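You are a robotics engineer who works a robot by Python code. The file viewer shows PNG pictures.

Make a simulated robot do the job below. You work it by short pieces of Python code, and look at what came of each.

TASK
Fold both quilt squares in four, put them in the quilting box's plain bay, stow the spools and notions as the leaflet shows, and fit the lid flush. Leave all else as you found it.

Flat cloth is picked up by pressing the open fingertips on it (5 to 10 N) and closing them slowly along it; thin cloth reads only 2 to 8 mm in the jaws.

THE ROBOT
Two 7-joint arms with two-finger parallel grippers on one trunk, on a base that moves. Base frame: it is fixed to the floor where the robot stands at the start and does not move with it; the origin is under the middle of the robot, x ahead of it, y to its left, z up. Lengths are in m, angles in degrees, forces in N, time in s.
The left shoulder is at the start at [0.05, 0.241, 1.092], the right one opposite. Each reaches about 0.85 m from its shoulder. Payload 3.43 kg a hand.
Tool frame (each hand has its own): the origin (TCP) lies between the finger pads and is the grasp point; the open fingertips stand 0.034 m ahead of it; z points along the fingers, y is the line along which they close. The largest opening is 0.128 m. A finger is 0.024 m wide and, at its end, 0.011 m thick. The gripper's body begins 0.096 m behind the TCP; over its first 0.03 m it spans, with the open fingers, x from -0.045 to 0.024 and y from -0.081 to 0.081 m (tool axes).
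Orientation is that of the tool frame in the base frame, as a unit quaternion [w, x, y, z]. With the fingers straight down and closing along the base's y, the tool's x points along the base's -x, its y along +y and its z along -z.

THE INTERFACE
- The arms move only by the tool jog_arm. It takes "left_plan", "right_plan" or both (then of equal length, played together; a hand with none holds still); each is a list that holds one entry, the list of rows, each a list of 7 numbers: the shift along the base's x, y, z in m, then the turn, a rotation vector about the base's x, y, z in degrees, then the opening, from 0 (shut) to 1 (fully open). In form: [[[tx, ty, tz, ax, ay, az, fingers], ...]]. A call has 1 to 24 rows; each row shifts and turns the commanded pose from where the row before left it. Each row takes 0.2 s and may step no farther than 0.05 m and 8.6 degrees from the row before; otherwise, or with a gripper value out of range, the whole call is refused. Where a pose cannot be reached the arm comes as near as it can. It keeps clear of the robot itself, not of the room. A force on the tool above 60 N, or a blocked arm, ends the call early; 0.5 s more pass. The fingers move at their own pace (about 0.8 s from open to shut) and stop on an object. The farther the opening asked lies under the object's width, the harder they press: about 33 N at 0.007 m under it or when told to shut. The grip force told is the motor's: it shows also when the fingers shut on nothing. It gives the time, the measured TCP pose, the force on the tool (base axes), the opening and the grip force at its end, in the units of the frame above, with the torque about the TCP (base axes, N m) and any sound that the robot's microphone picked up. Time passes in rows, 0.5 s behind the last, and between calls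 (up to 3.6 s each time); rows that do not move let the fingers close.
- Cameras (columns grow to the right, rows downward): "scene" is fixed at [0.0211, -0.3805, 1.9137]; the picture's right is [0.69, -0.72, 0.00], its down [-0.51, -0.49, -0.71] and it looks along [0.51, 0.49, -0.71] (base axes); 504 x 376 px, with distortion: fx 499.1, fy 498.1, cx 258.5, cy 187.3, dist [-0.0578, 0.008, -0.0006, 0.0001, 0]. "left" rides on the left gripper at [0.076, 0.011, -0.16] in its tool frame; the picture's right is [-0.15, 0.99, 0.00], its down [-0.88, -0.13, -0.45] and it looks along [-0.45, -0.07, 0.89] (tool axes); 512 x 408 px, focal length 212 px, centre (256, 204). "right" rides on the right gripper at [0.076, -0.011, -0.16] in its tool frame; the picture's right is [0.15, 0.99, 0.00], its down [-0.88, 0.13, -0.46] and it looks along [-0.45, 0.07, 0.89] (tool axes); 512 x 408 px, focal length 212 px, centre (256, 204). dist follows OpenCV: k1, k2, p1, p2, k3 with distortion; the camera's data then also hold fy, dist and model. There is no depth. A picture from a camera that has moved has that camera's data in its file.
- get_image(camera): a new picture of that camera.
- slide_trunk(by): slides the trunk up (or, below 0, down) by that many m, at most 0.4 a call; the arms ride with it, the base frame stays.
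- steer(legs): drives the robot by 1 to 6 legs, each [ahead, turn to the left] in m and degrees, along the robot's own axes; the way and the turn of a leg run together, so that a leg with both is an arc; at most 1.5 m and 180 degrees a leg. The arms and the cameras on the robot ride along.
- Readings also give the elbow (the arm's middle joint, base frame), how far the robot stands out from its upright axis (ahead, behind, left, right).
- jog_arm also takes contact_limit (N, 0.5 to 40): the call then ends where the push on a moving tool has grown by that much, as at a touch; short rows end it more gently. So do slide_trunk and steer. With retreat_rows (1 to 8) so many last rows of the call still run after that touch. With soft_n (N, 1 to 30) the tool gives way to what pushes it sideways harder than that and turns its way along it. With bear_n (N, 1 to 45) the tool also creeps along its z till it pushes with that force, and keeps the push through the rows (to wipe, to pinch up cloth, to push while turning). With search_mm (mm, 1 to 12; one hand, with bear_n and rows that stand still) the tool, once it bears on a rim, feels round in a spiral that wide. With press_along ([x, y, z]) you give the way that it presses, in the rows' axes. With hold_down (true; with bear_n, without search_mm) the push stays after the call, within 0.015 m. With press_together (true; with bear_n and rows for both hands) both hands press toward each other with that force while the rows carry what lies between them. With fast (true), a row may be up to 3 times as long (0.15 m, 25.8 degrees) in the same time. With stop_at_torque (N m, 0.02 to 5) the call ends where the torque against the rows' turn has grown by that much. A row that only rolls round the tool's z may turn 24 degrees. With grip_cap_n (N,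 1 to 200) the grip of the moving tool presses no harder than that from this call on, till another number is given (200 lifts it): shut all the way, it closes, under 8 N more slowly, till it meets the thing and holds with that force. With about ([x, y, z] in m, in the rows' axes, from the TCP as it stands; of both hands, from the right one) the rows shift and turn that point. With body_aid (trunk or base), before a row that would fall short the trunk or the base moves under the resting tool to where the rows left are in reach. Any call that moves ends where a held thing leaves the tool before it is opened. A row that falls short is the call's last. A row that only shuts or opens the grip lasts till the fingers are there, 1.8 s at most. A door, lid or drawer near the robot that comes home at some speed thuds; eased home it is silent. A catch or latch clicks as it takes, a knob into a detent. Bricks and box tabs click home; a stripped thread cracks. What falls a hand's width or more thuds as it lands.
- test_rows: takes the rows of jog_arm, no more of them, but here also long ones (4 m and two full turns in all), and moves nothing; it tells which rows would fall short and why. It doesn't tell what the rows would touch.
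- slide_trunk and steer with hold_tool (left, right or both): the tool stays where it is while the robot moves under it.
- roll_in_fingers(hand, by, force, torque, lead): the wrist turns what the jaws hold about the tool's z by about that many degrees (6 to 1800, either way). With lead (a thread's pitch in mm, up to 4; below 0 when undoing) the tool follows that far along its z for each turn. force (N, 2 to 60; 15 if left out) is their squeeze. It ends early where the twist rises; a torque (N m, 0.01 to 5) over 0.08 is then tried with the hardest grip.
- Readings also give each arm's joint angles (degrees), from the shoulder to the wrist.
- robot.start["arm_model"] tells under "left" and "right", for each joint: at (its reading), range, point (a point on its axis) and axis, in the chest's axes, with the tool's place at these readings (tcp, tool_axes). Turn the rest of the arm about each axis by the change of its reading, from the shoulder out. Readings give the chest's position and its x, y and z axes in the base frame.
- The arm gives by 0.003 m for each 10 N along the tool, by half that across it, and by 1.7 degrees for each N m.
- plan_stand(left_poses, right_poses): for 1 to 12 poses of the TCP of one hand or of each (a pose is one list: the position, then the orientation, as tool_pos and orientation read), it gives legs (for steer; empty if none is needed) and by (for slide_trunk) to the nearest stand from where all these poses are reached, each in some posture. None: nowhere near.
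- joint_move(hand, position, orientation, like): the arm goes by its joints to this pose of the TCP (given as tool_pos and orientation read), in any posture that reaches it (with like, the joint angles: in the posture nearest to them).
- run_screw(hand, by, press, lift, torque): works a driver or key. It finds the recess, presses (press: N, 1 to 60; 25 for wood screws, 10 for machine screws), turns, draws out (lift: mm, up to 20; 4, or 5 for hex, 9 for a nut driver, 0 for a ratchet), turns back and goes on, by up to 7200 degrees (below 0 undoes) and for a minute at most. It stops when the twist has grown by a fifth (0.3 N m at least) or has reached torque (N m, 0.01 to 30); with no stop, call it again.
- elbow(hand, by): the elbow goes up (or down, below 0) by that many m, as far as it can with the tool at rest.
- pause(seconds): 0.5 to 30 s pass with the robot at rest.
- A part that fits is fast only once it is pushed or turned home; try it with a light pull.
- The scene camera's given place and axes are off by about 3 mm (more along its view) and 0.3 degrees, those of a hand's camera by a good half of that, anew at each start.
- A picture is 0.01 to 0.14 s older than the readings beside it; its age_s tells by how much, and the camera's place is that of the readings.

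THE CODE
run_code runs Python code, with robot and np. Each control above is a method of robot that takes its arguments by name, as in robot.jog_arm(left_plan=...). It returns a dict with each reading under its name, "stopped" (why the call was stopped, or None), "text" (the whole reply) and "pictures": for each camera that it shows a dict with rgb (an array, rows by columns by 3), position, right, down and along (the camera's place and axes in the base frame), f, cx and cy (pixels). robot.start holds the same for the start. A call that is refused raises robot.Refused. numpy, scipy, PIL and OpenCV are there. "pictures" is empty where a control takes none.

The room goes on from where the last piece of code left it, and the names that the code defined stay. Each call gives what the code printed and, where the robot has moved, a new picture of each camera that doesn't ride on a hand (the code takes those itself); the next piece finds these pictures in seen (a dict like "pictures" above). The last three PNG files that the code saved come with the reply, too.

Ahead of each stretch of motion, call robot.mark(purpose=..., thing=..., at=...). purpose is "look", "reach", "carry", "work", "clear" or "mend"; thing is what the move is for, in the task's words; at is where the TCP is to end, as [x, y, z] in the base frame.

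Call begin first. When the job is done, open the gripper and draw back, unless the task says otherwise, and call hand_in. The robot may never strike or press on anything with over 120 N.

Request:
begin()

```text
The code runs in /workdir/runs/start0.
clock: 0.0
left_tool_pos: [0.3665, 0.244, 1.05]
left_orientation: [-0.002, 0.0, 1.0, -0.002]
left_force: [0.0, 0.0, 0.0]
left_ft_torque: [0.0, 0.0, 0.0]
left_gripper_width: 0.1281
left_grasp_force: 0.1
left_joint angles: [138.4, 53.7, -110.9, 112.6, 122.9, -97.5, 55.9]
left_elbow: [0.187, 0.48, 1.236]
right_tool_pos: [0.4707, -0.1285, 1.0449]
right_orientation: [0.0, 0.0, 1.0, 0.001]
right_force: [0.0, 0.0, 0.0]
right_ft_torque: [0.0, 0.0, 0.0]
right_gripper_width: 0.1281
right_grasp_force: 0.0
right_joint angles: [121.5, 27.7, -100.7, 85.7, -62.7, 96.6, -123.0]
right_elbow: [0.294, -0.368, 1.237]
trunk travel left (down, up): [-0.263, 0.138]
robot x, y, heading: [-0.0006, 0.0001, 0.2]
stands out: [0.52, 0.28, 0.55, 0.43]
chest position: [0.0, -0.0, 1.0921]
chest axes: [[1.0, 0.0, 0.0], [0.0, 1.0, 0.0], [0.0, 0.0, 1.0]]
at 0 s; pictures: scene
```

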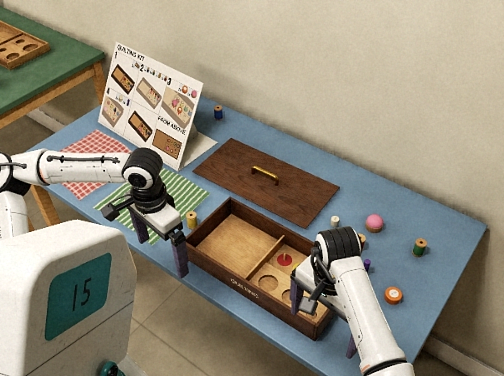

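```python
import numpy as np, cv2, os
from PIL import Image
print(robot.start.keys())
print(robot.start['text'])
print(robot.start['arm_model'])
def save(p,name,scale=2):
    im=Image.fromarray(np.asarray(p['rgb']).astype(np.uint8))
    im=im.resize((im.width*scale,im.height*scale),Image.LANCZOS)
    im.save(name)
P={}
for c in ['scene','left','right']:
    r=robot.get_image(camera=c)
    p=r['pictures'][c]
    P[c]=p
    print(c,{k:v for k,v in p.items() if k!='rgb'})
    save(p,c+'0.png',3 if c=='scene' else 2)
print(os.getcwd())
```

```text
dict_keys(['stopped', 'text', 'clock', 'left_tool_pos', 'left_orientation', 'left_force', 'left_ft_torque', 'left_gripper_width', 'left_grasp_force', 'left_joint angles', 'left_elbow', 'right_tool_pos', 'right_orientation', 'right_force', 'right_ft_torque', 'right_gripper_width', 'right_grasp_force', 'right_joint angles', 'right_elbow', 'trunk travel left (down, up)', 'robot x, y, heading', 'stands out', 'chest position', 'chest axes', 'pictures', 'arm_model'])
clock: 0.0
left_tool_pos: [0.3665, 0.244, 1.05]
left_orientation: [-0.002, 0.0, 1.0, -0.002]
left_force: [0.0, 0.0, 0.0]
left_ft_torque: [0.0, 0.0, 0.0]
left_gripper_width: 0.1281
left_grasp_force: 0.1
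left_joint angles: [138.4, 53.7, -110.9, 112.6, 122.9, -97.5, 55.9]
left_elbow: [0.187, 0.48, 1.236]
right_tool_pos: [0.4707, -0.1285, 1.0449]
right_orientation: [0.0, 0.0, 1.0, 0.001]
right_force: [0.0, 0.0, 0.0]
right_ft_torque: [0.0, 0.0, 0.0]
right_gripper_width: 0.1281
right_grasp_force: 0.0
right_joint angles: [121.5, 27.7, -100.7, 85.7, -62.7, 96.6, -123.0]
right_elbow: [0.294, -0.368, 1.237]
trunk travel left (down, up): [-0.263, 0.138]
robot x, y, heading: [-0.0006, 0.0001, 0.2]
stands out: [0.52, 0.28, 0.55, 0.43]
chest position: [0.0, -0.0, 1.0921]
chest axes: [[1.0, 0.0, 0.0], [0.0, 1.0, 0.0], [0.0, 0.0, 1.0]]
{'left': {'at': [138.39, 53.72, -110.9, 112.56, 122.89, -97.55, 55.86], 'range': [[-66.0, 170.0], [-23.0, 147.0], [-147.0, 147.0], [2.0, 144.0], [-164.0, 164.0], [-115.0, 115.0], [-172.0, 172.0]], 'point': [[0.05, 0.1768, 0.0], [0.05, 0.2412, 0.0], [0.0865, 0.3161, 0.0412], [0.1871, 0.48, 0.1437], [0.2538, 0.4119, 0.167], [0.3675, 0.2447, 0.1938], [0.3673, 0.2445, 0.1388]], 'axis': [[0.0, -1.0, 0.0], [-0.7477, 0.0, 0.664], [-0.3929, -0.8061, -0.4425], [0.5076, 0.2111, -0.8353], [-0.5574, 0.8198, -0.1315], [-0.8273, -0.5617, 0.0053], [0.0043, 0.0031, 1.0]], 'slides': [False, False, False, False, False, False, False], 'tcp': [0.3665, 0.244, -0.0422], 'tool_axes': [[-1.0, -0.0006, 0.0043], [-0.0006, 1.0, -0.0031], [-0.0043, -0.0031, -1.0]]}, 'right': {'at': [121.5, 27.7, -100.67, 85.67, -62.71, 96.58, -123.04], 'range': [[-66.0, 170.0], [-23.0, 147.0], [-147.0, 147.0], [2.0, 144.0], [-164.0, 164.0], [-115.0, 115.0], [-172.0, 172.0]], 'point': [[0.05, -0.1767, 0.0], [0.05, -0.2411, 0.0], [0.1202, -0.2844, 0.043], [0.2937, -0.3679, 0.145], [0.3601, -0.2985, 0.1652], [0.4706, -0.1287, 0.1888], [0.4707, -0.1287, 0.1338]], 'axis': [[0.0, -1.0, 0.0], [0.5225, 0.0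, -0.8526], [0.7549, -0.4649, 0.4626], [-0.4401, 0.164, 0.8829], [0.5419, 0.8325, 0.1155], [-0.8381, 0.5456, 0.0002], [0.0004, 0.0009, -1.0]], 'slides': [False, False, False, False, False, False, False], 'tcp': [0.4707, -0.1285, -0.0472], 'tool_axes': [[-1.0, 0.0004, -0.0004], [0.0004, 1.0, 0.0009], [0.0004, 0.0009, -1.0]]}}
scene {'position': array([ 0.0211, -0.3805,  1.9137]), 'right': array([ 0.6932, -0.7207,  0.    ]), 'down': array([-0.5084, -0.489 , -0.7088]), 'along': array([ 0.5109,  0.4914, -0.7054]), 'f': 499.1, 'cx': 258.5, 'cy': 187.3, 'fy': 498.1, 'dist': array([-0.0578,  0.008 , -0.0006,  0.0001,  0.    ]), 'model': 'radial', 'age_s': 0.04}
left {'position': array([0.291 , 0.2552, 1.2103]), 'right': array([ 0.1451,  0.9894, -0.0026]), 'down': array([ 0.8827, -0.1282,  0.4521]), 'along': array([ 0.447 , -0.0679, -0.8919]), 'f': 211.9, 'cx': 256.0, 'cy': 204.0, 'age_s': 0.018}
right {'position': array([ 0.3952, -0.1407,  1.2039]), 'right': array([-0.1467,  0.9892,  0.0017]), 'down': array([0.8803, 0.1297, 0.4564]), 'along': array([ 0.4512,  0.0685, -0.8898]), 'f': 211.9, 'cx': 256.0, 'cy': 204.0, 'age_s': 0.035}
/workdir/runs/start0
at 0 s; pictures: scene0.png, left0.png, right0.png
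```

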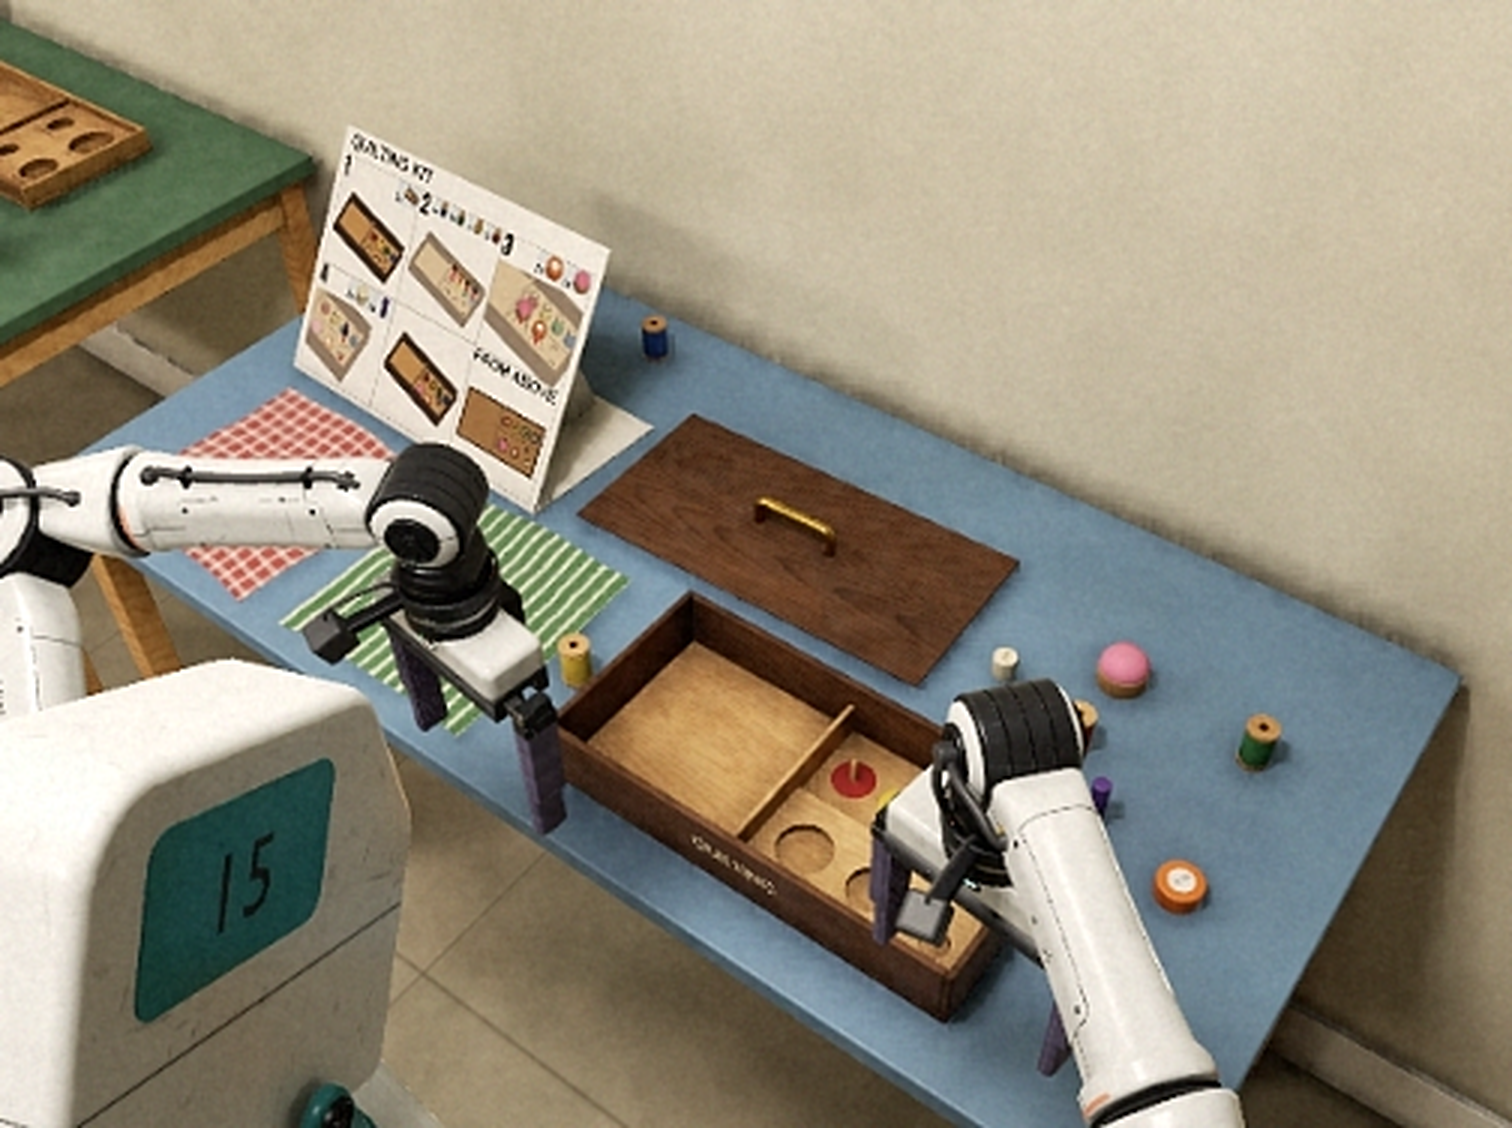

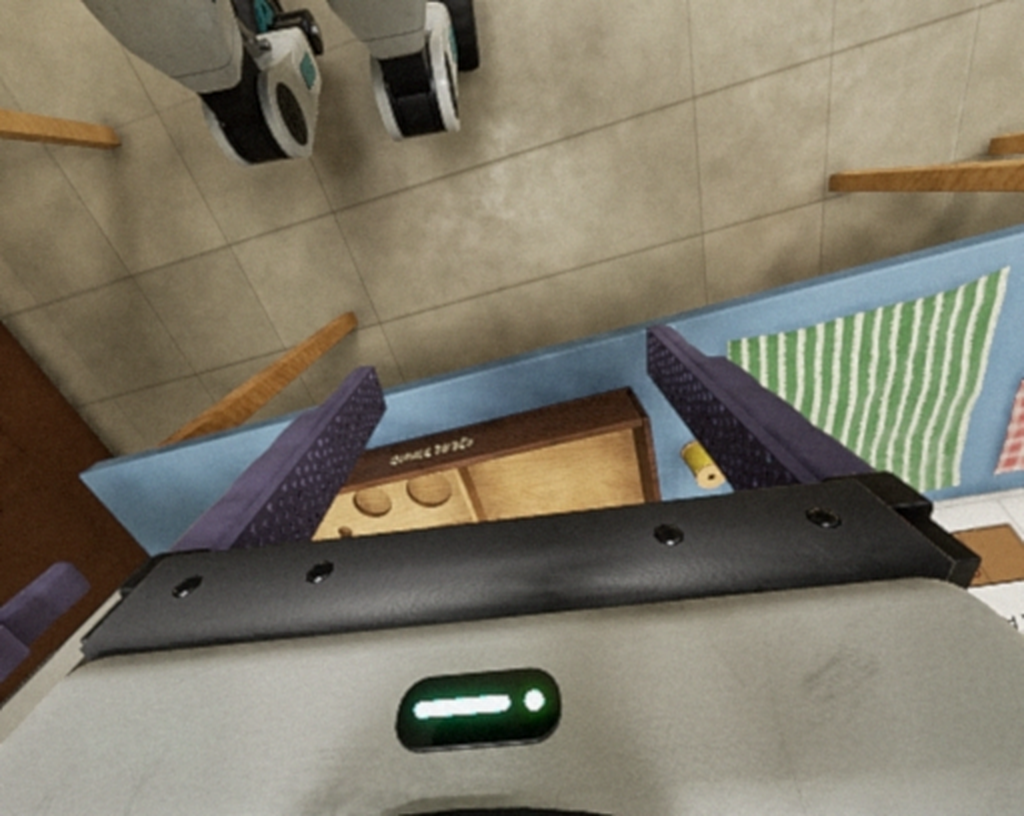

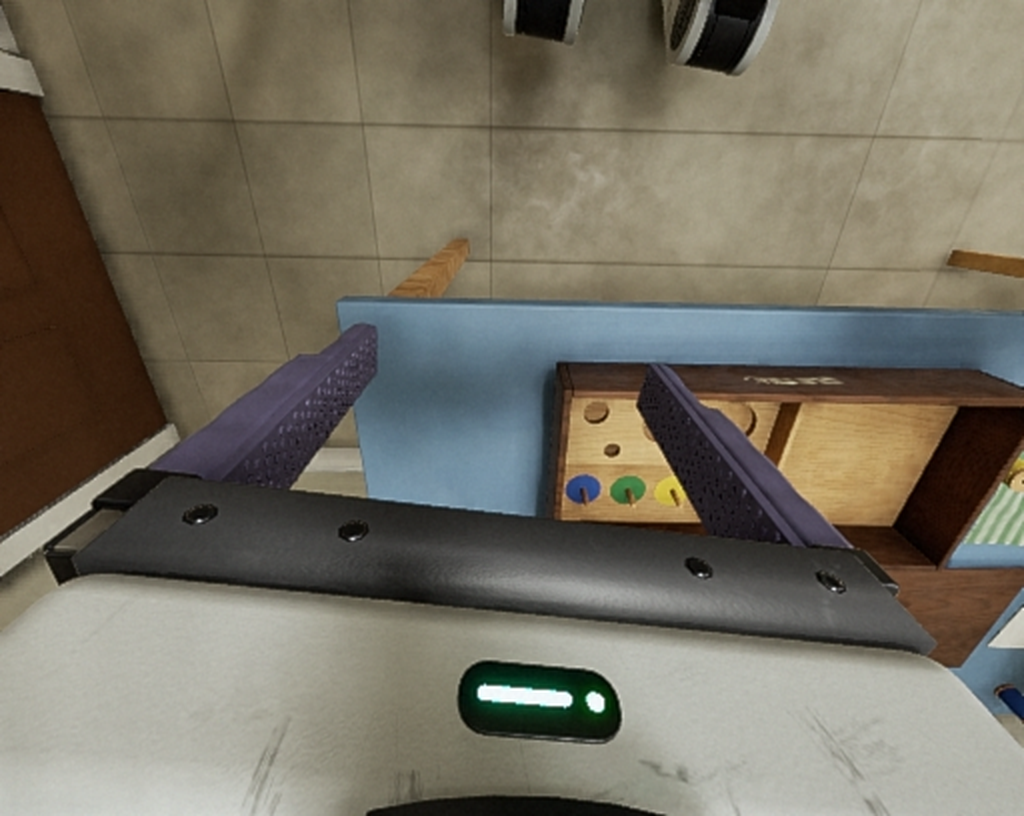

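```python
def crop(p,box,name,scale=8):
    rgb=p['rgb'] if isinstance(p,dict) else p
    im=Image.fromarray(np.asarray(rgb).astype(np.uint8)).crop(box)
    im=im.resize((im.width*scale,im.height*scale),Image.BICUBIC); im.save(name)
ims=[robot.get_image(camera='scene')['pictures']['scene']['rgb'].astype(float) for i in range(8)]
print([np.abs(i-ims[0]).mean() for i in ims])
avg=np.mean(ims,0)
S0=dict(P['scene']); S0['rgb']=avg
crop(S0,(90,35,225,180),'leaf.png',8)
crop(S0,(170,180,450,350),'box.png',5)
```

```text
[np.float64(0.0), np.float64(2.6507655071484857), np.float64(2.654318642350557), np.float64(2.6544892631993697), np.float64(2.6566827085444107), np.float64(2.6476855369807497), np.float64(2.6583941939660023), np.float64(2.649769925700777)]
at 0 s; pictures: leaf.png, box.png
```

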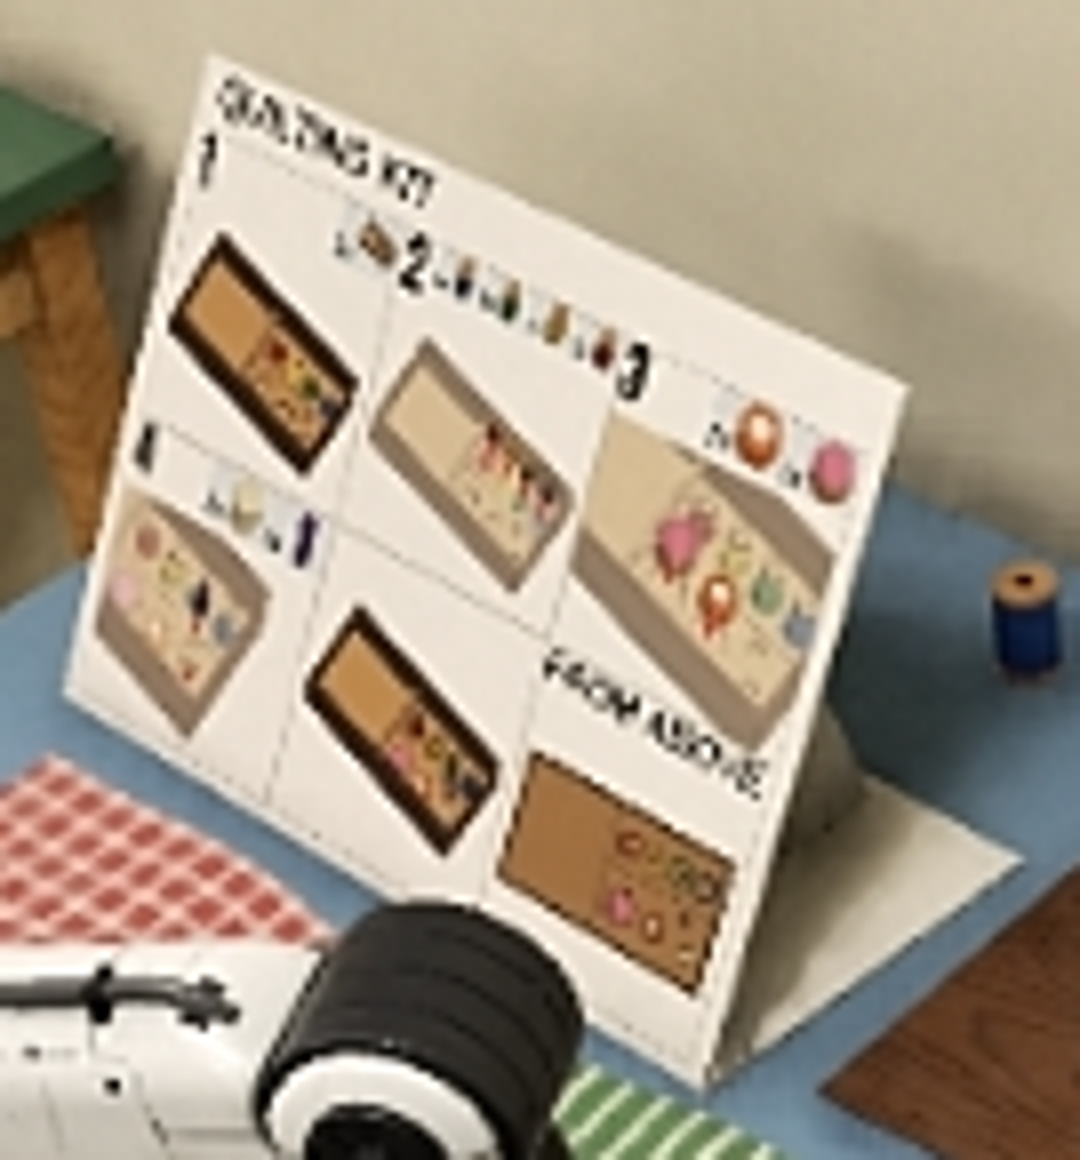

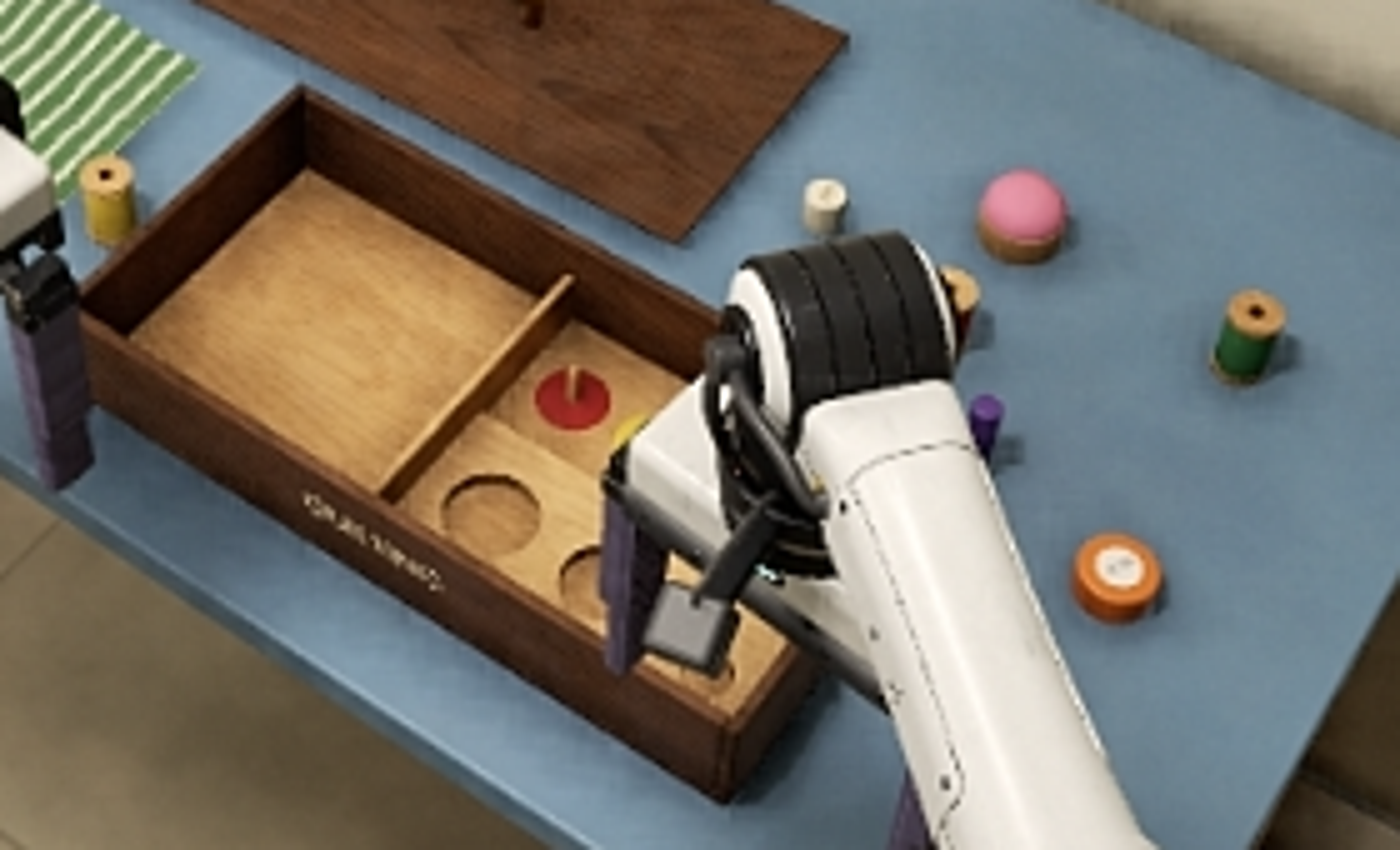

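```python
def ray(p,u,v):
    if 'dist' in p:
        K=np.array([[p['f'],0,p['cx']],[0,p['fy'],p['cy']],[0,0,1]])
        x,y=cv2.undistortPoints(np.array([[[u,v]]],float),K,np.array(p['dist']))[0,0]
    else:
        x=(u-p['cx'])/p['f']; y=(v-p['cy'])/p['f']
    d=np.array(p['along'])+x*np.array(p['right'])+y*np.array(p['down'])
    return np.array(p['position'],float),d/np.linalg.norm(d)
def onz(p,u,v,z):
    o,d=ray(p,u,v); return o+d*(z-o[2])/d[2]
def proj(p,X):
    X=np.array(X,float)-p['position']
    c=np.array([X@p['right'],X@p['down'],X@p['along']])
    x,y=c[0]/c[2],c[1]/c[2]
    if 'dist' in p:
        k1,k2,p1,p2,k3=p['dist']; r2=x*x+y*y; s=1+k1*r2+k2*r2*r2+k3*r2**3
        x,y=x*s+2*p1*x*y+p2*(r2+2*x*x), y*s+p1*(r2+2*y*y)+2*p2*x*y
        return np.array([p['cx']+p['f']*x,p['cy']+p['fy']*y])
    return np.array([p['cx']+p['f']*x,p['cy']+p['f']*y])
def tri(obs):
    A=np.zeros((3,3));b=np.zeros(3);rs=[]
    for p,u,v in obs:
        o,d=ray(p,u,v); M=np.eye(3)-np.outer(d,d); A+=M;b+=M@o; rs.append((o,M))
    X=np.linalg.solve(A,b)
    return X,[round(float(np.linalg.norm(M@(X-o))),4) for o,M in rs]
def avgpic(cam,n=6):
    ps=[robot.get_image(camera=cam)['pictures'][cam] for i in range(n)]
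    p=dict(ps[-1]); p['rgb']=np.mean([q['rgb'].astype(float) for q in ps],0); return p
def gcrop(p,box,name,scale=8,step=10,pts=None):
    # crop with grid ticks in original pixel coords (pixel centres at integer)
    from PIL import ImageDraw
    im=Image.fromarray(np.clip(np.asarray(p['rgb']),0,255).astype(np.uint8)).crop(box)
    im=im.resize((im.width*scale,im.height*scale),Image.BICUBIC)
    d=ImageDraw.Draw(im)
    f=lambda u,v:((u-box[0]+0.5)*scale,(v-box[1]+0.5)*scale)
    for u in range((box[0]//step+1)*step,box[2],step):
        x,_=f(u,0); d.line([(x,0),(x,8)],fill=(255,255,0)); d.text((x+2,8),str(u),fill=(255,255,0))
        for v in range((box[1]//step+1)*step,box[3],step):
            x,y=f(u,v); d.ellipse([x-1,y-1,x+1,y+1],fill=(0,255,255))
    for v in range((box[1]//step+1)*step,box[3],step):
        _,y=f(0,v); d.line([(0,y),(8,y)],fill=(255,255,0)); d.text((10,y-4),str(v),fill=(255,255,0))
    if pts is not None:
        for q in pts:
            x,y=f(*q); d.line([(x-4,y),(x+4,y)],fill=(255,0,255)); d.line([(x,y-4),(x,y+4)],fill=(255,0,255))
    im.save(name)
L0=avgpic('left');R0=avgpic('right')
gcrop(R0,(260,160,512,340),'r.png',5)
gcrop(L0,(140,120,512,290),'l.png',4)
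gcrop(S0,(170,180,350,350),'s.png',7)
```

```text
at 0 s; pictures: r.png, l.png, s.png
```

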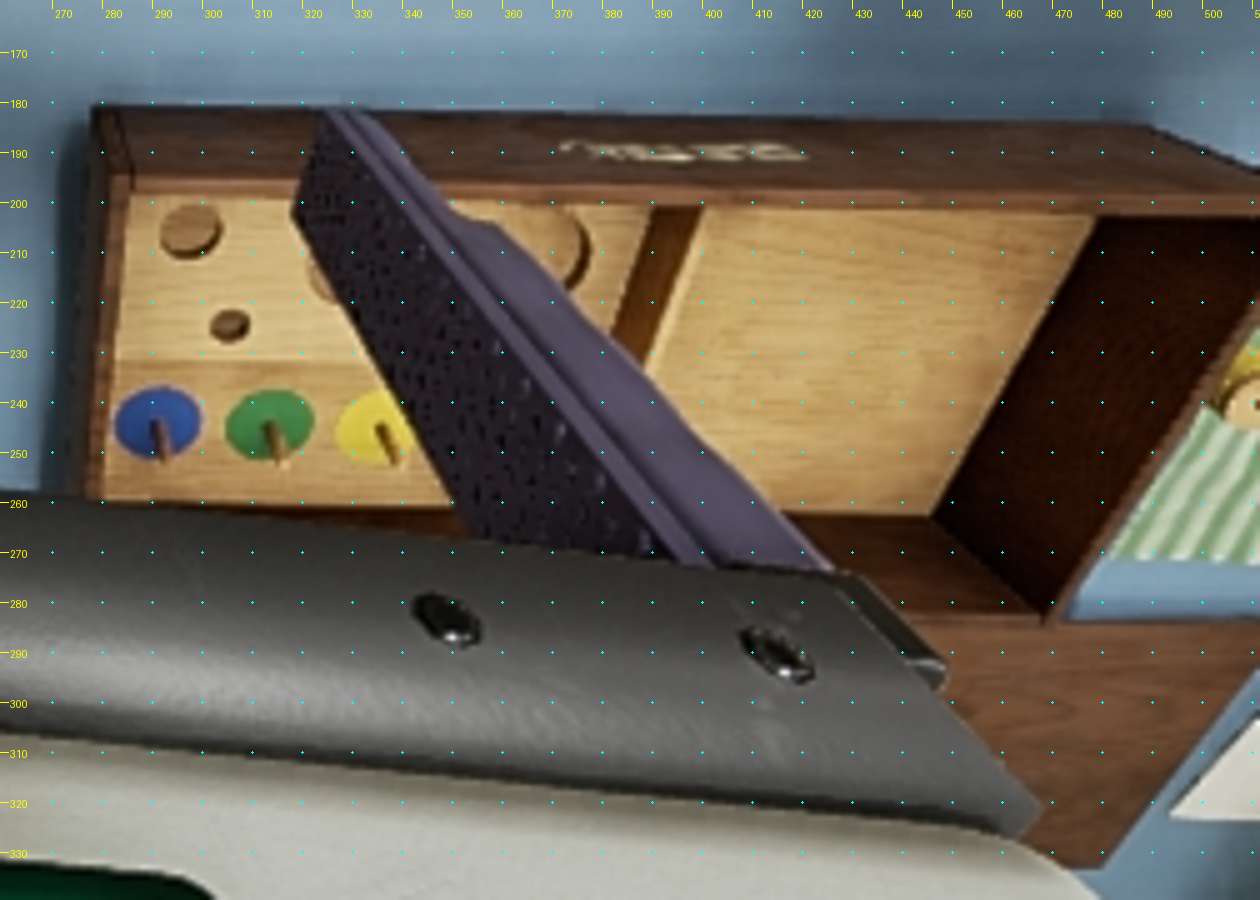

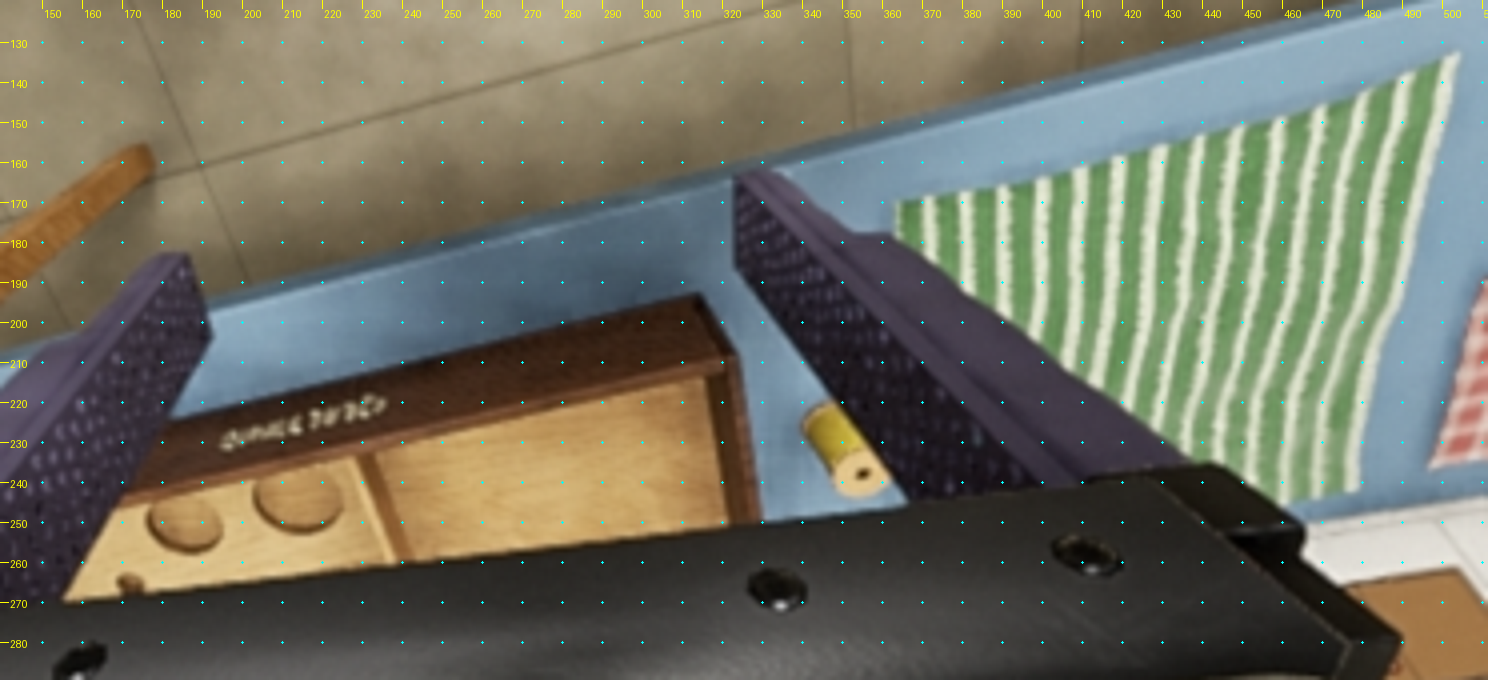

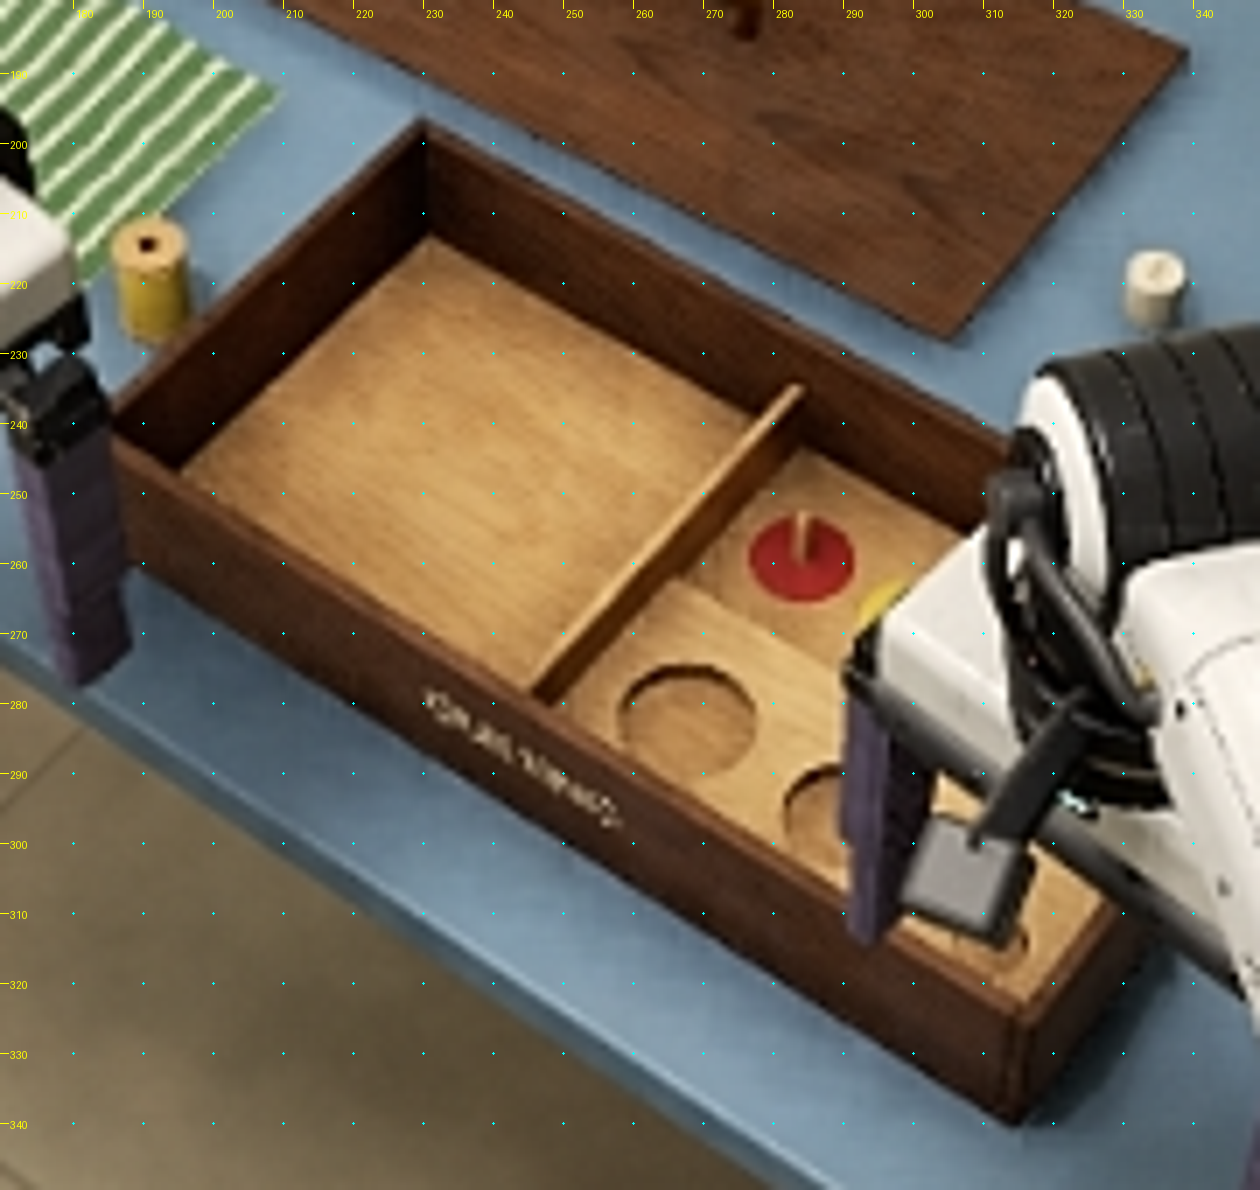

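```python
np.set_printoptions(precision=4,suppress=True)
print('near right bottom',tri([(S0,314.7,340.5),(R0,278,180.5)]))
print('near right top',tri([(S0,314.5,325),(R0,282,194.5)]))
print('far left inner bottom',tri([(S0,231,213.2),(R0,446,262.5)]))
print('far left top outer',tri([(S0,230,196),(R0,471,285)]))
print('near left bottom',tri([(L0,314.5,192.5),(R0,488,184.3)]))
print('near left top',tri([(L0,323.5,208.5),(S0,184.5,240)]))
print('yellow top',tri([(L0,355,237.7),(S0,190.7,214.3)]))
print('green corner near right',tri([(L0,363,169.8),(S0,151,244.5)]))
print('green corner near left',tri([(L0,504.5,132),(S0,92.5,208)]))
print('green far right',tri([(R0,481,271.5),(S0,209.5,192.7)]))
print('big well',tri([(L0,214,244),(S0,267.5,282.5)]))
print('lid far left', tri([(R0,480,332.5),(S0,231,137.5)]))
gcrop(S0,(30,110,230,260),'s.png',7)
gcrop(S0,(185,95,360,240),'s2.png',7)
gcrop(S0,(310,195,450,320),'s3.png',8)
```

```text
near right bottom (array([ 0.5317, -0.0764,  0.8223]), [0.001, 0.001])
near right top (array([ 0.5063, -0.0862,  0.941 ]), [0.0028, 0.0028])
far left inner bottom (array([0.6854, 0.3716, 0.8098]), [0.0006, 0.0006])
far left top outer (array([0.6913, 0.3791, 0.8733]), [0.0001, 0.0001])
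near left bottom (array([0.4852, 0.3491, 0.8042]), [0.0003, 0.0003])
near left top (array([0.4935, 0.3515, 0.8661]), [0.0026, 0.0026])
yellow top (array([0.5707, 0.415 , 0.8611]), [0.001, 0.001])
green corner near right (array([0.4383, 0.4328, 0.8307]), [0.001, 0.001])
green corner near left (array([0.4184, 0.7155, 0.784 ]), [0.0017, 0.0017])
green far right (array([0.7062, 0.4895, 0.8   ]), [0.0019, 0.0019])
big well (array([0.5719, 0.1173, 0.8244]), [0.0008, 0.0008])
lid far left (array([0.9315, 0.629 , 0.8095]), [0.0006, 0.0006])
at 0 s; pictures: s.png, s2.png, s3.png
```

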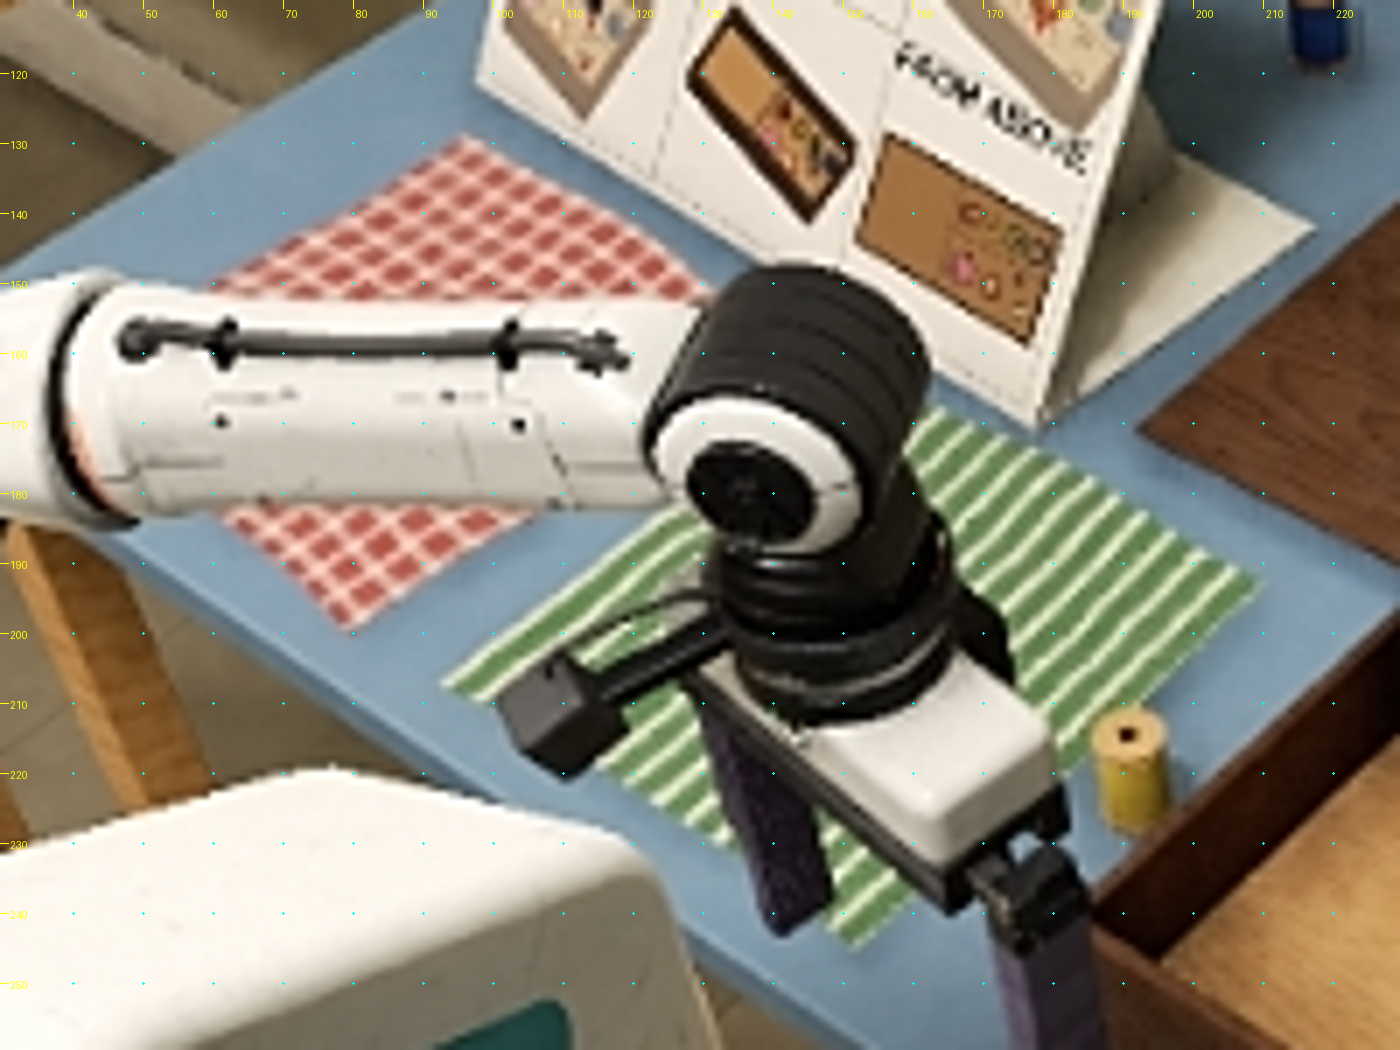

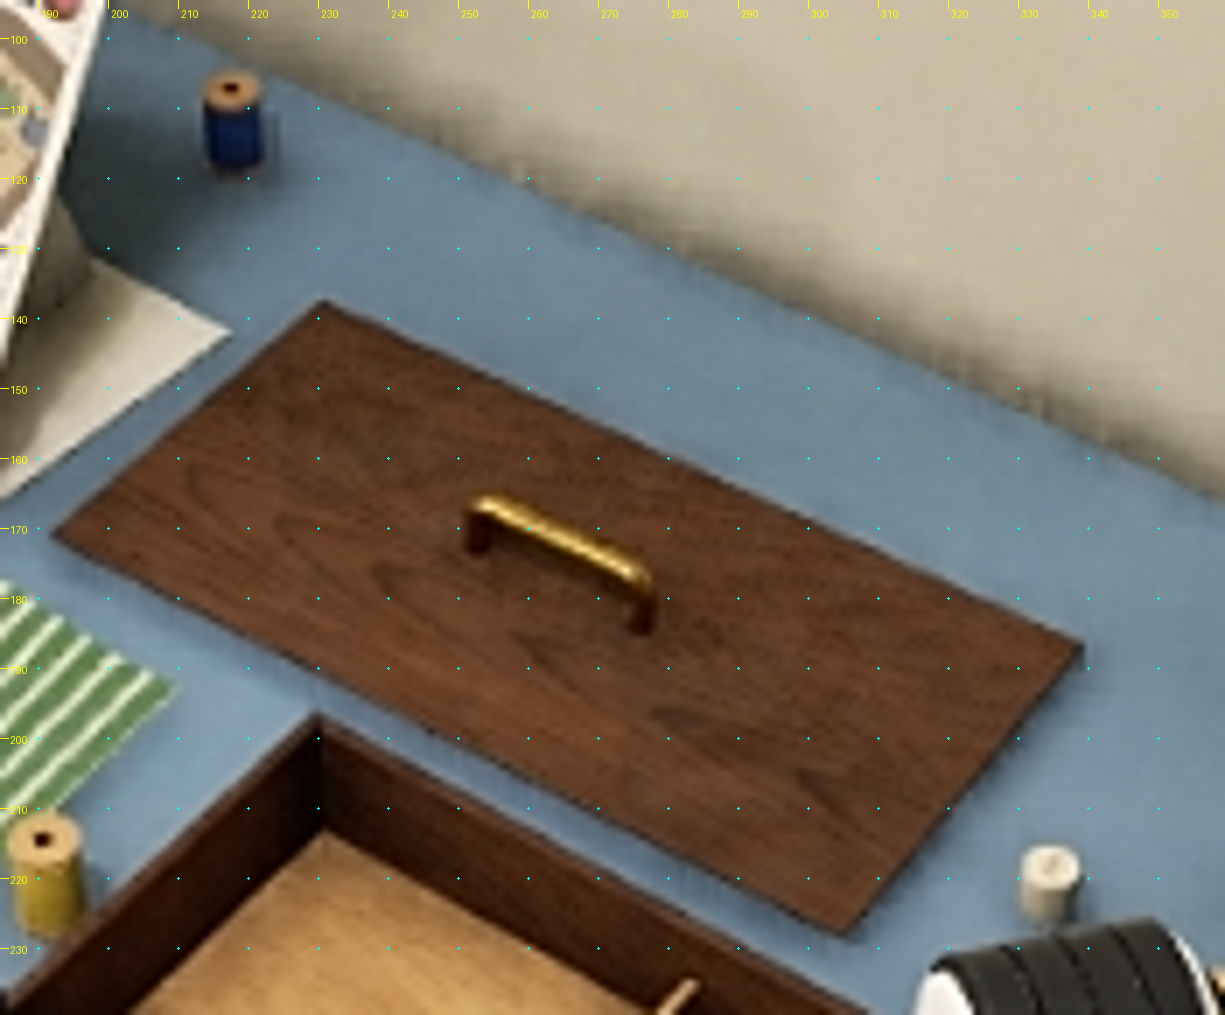

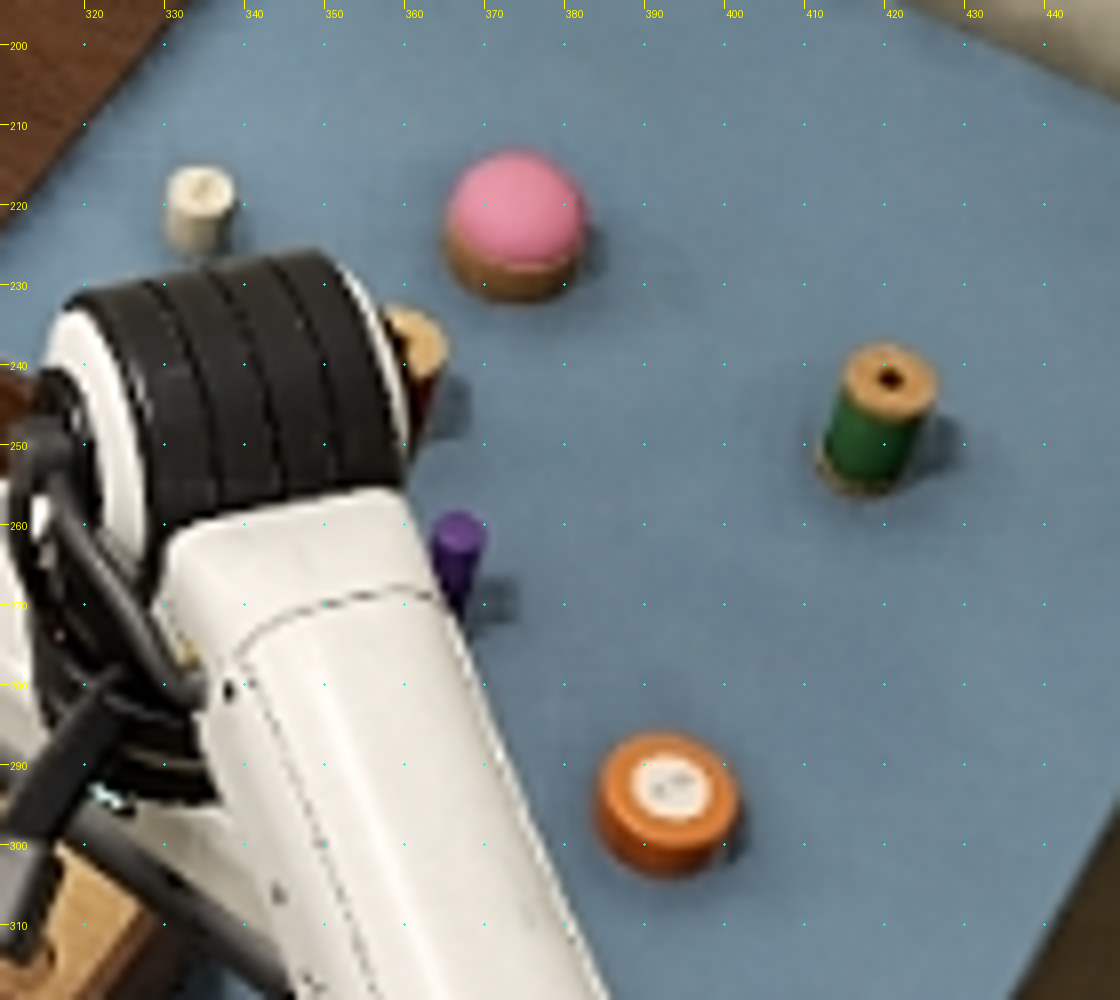

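```python
ZT=0.803
for n,u,v,z in [('g nr',151,244.5,0),('g nl',92.5,208,0),('g fr',209.5,192.7,0),('r nr',79.5,199.5,0),('r fl',96,128.7,0),
  ('leaf bl',97.5,121,0),('leaf br',177.5,171,0),('leaf foot',217.5,142,0),
  ('lid nl',191.7,171,.012),('lid fl',231,137.3,.012),('lid fr',339.5,187,.012),('lid nr',305,228.5,.012),('handle l',253,173,.012),('handle r',276,184,.012),
  ('blue top',217.5,107,.048),('yellow top',190.7,214.3,.048),('green top',420.7,241.7,.048),('red top',359.7,237.5,.048),
  ('thimble',334.5,218.3,.028),('purple',366.7,261,.05),('pin',374,223,.02),('tape',393.3,292.8,.02),
  ('box nr',314.7,340.5,0),('box fl',230,196,.07),('box nl',184.5,240,.07),('red peg',284,259.3,.008),
  ('tab fr',488,227,0),('tab nl',28,150,0)]:
    print(n,onz(S0,u,v,ZT+z))
def topview(p,z,xr,yr,res,name=None,grid=0.05):
    xs=np.arange(xr[1],xr[0],-res); ys=np.arange(yr[1],yr[0],-res)
    X,Y=np.meshgrid(xs,ys,indexing='ij')
    W=np.stack([X,Y,np.full_like(X,z)],-1)-p['position']
    c0,c1,c2=W@p['right'],W@p['down'],W@p['along']
    c2=np.where(c2>1e-3,c2,1e-3)
    x,y=c0/c2,c1/c2
    if 'dist' in p:
        k1,k2,p1,p2,k3=p['dist']; r2=x*x+y*y; s=1+k1*r2+k2*r2*r2
        x,y=x*s+2*p1*x*y+p2*(r2+2*x*x), y*s+p1*(r2+2*y*y)+2*p2*x*y
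    u=p['cx']+p['f']*x; v=p['cy']+p.get('fy',p['f'])*y
    im=cv2.remap(np.asarray(p['rgb']).astype(np.float32),u.astype(np.float32),v.astype(np.float32),cv2.INTER_CUBIC)
    im=np.clip(im,0,255).astype(np.uint8)
    if name:
        from PIL import ImageDraw
        I=Image.fromarray(im); d=ImageDraw.Draw(I)
        for gx in np.arange(np.ceil(xr[0]/grid),np.floor(xr[1]/grid)+1)*grid:
            r=(xr[1]-gx)/res; d.text((2,r-5),'%.3f'%gx,fill=(255,255,0))
            for gy in np.arange(np.ceil(yr[0]/grid),np.floor(yr[1]/grid)+1)*grid:
                c=(yr[1]-gy)/res; d.line([(c-2,r),(c+2,r)],fill=(0,255,255)); d.line([(c,r-2),(c,r+2)],fill=(0,255,255))
        for gy in np.arange(np.ceil(yr[0]/grid),np.floor(yr[1]/grid)+1)*grid:
            c=(yr[1]-gy)/res; d.text((c-12,2),'%.3f'%gy,fill=(255,255,0))
        I.save(name)
    return im
topview(S0,ZT,(0.3,1.2),(-0.45,1.35),0.0012,'top.png',0.1);
```

```text
g nr [0.4479 0.4532 0.803 ]
g nl [0.4102 0.6956 0.803 ]
g fr [0.7022 0.4869 0.803 ]
r nr [0.4018 0.756  0.803 ]
r fl [0.6356 1.0234 0.803 ]
leaf bl [0.6649 1.0587 0.803 ]
leaf br [0.6966 0.6364 0.803 ]
leaf foot [0.8879 0.6509 0.803 ]
lid nl [0.7212 0.5922 0.815 ]
lid fl [0.9284 0.6247 0.815 ]
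lid fr [0.9934 0.2032 0.815 ]
lid nr [0.7882 0.1712 0.815 ]
handle l [0.8516 0.4429 0.815 ]
handle r [0.8656 0.3555 0.815 ]
blue top [0.9849 0.7518 0.851 ]
yellow top [0.5768 0.4236 0.851 ]
green top [ 0.946  -0.1068  0.851 ]
red top [0.8423 0.0234 0.851 ]
thimble [0.866  0.1265 0.831 ]
purple [ 0.7881 -0.0379  0.853 ]
pin [0.9372 0.036  0.823 ]
tape [ 0.7735 -0.1372  0.823 ]
box nr [ 0.5399 -0.0703  0.803 ]
box fl [0.6916 0.3793 0.873 ]
box nl [0.4931 0.3483 0.873 ]
red peg [0.6663 0.1432 0.811 ]
tab fr [ 1.1753 -0.2112  0.803 ]
tab nl [0.4048 1.0945 0.803 ]
at 0 s; pictures: top.png
```

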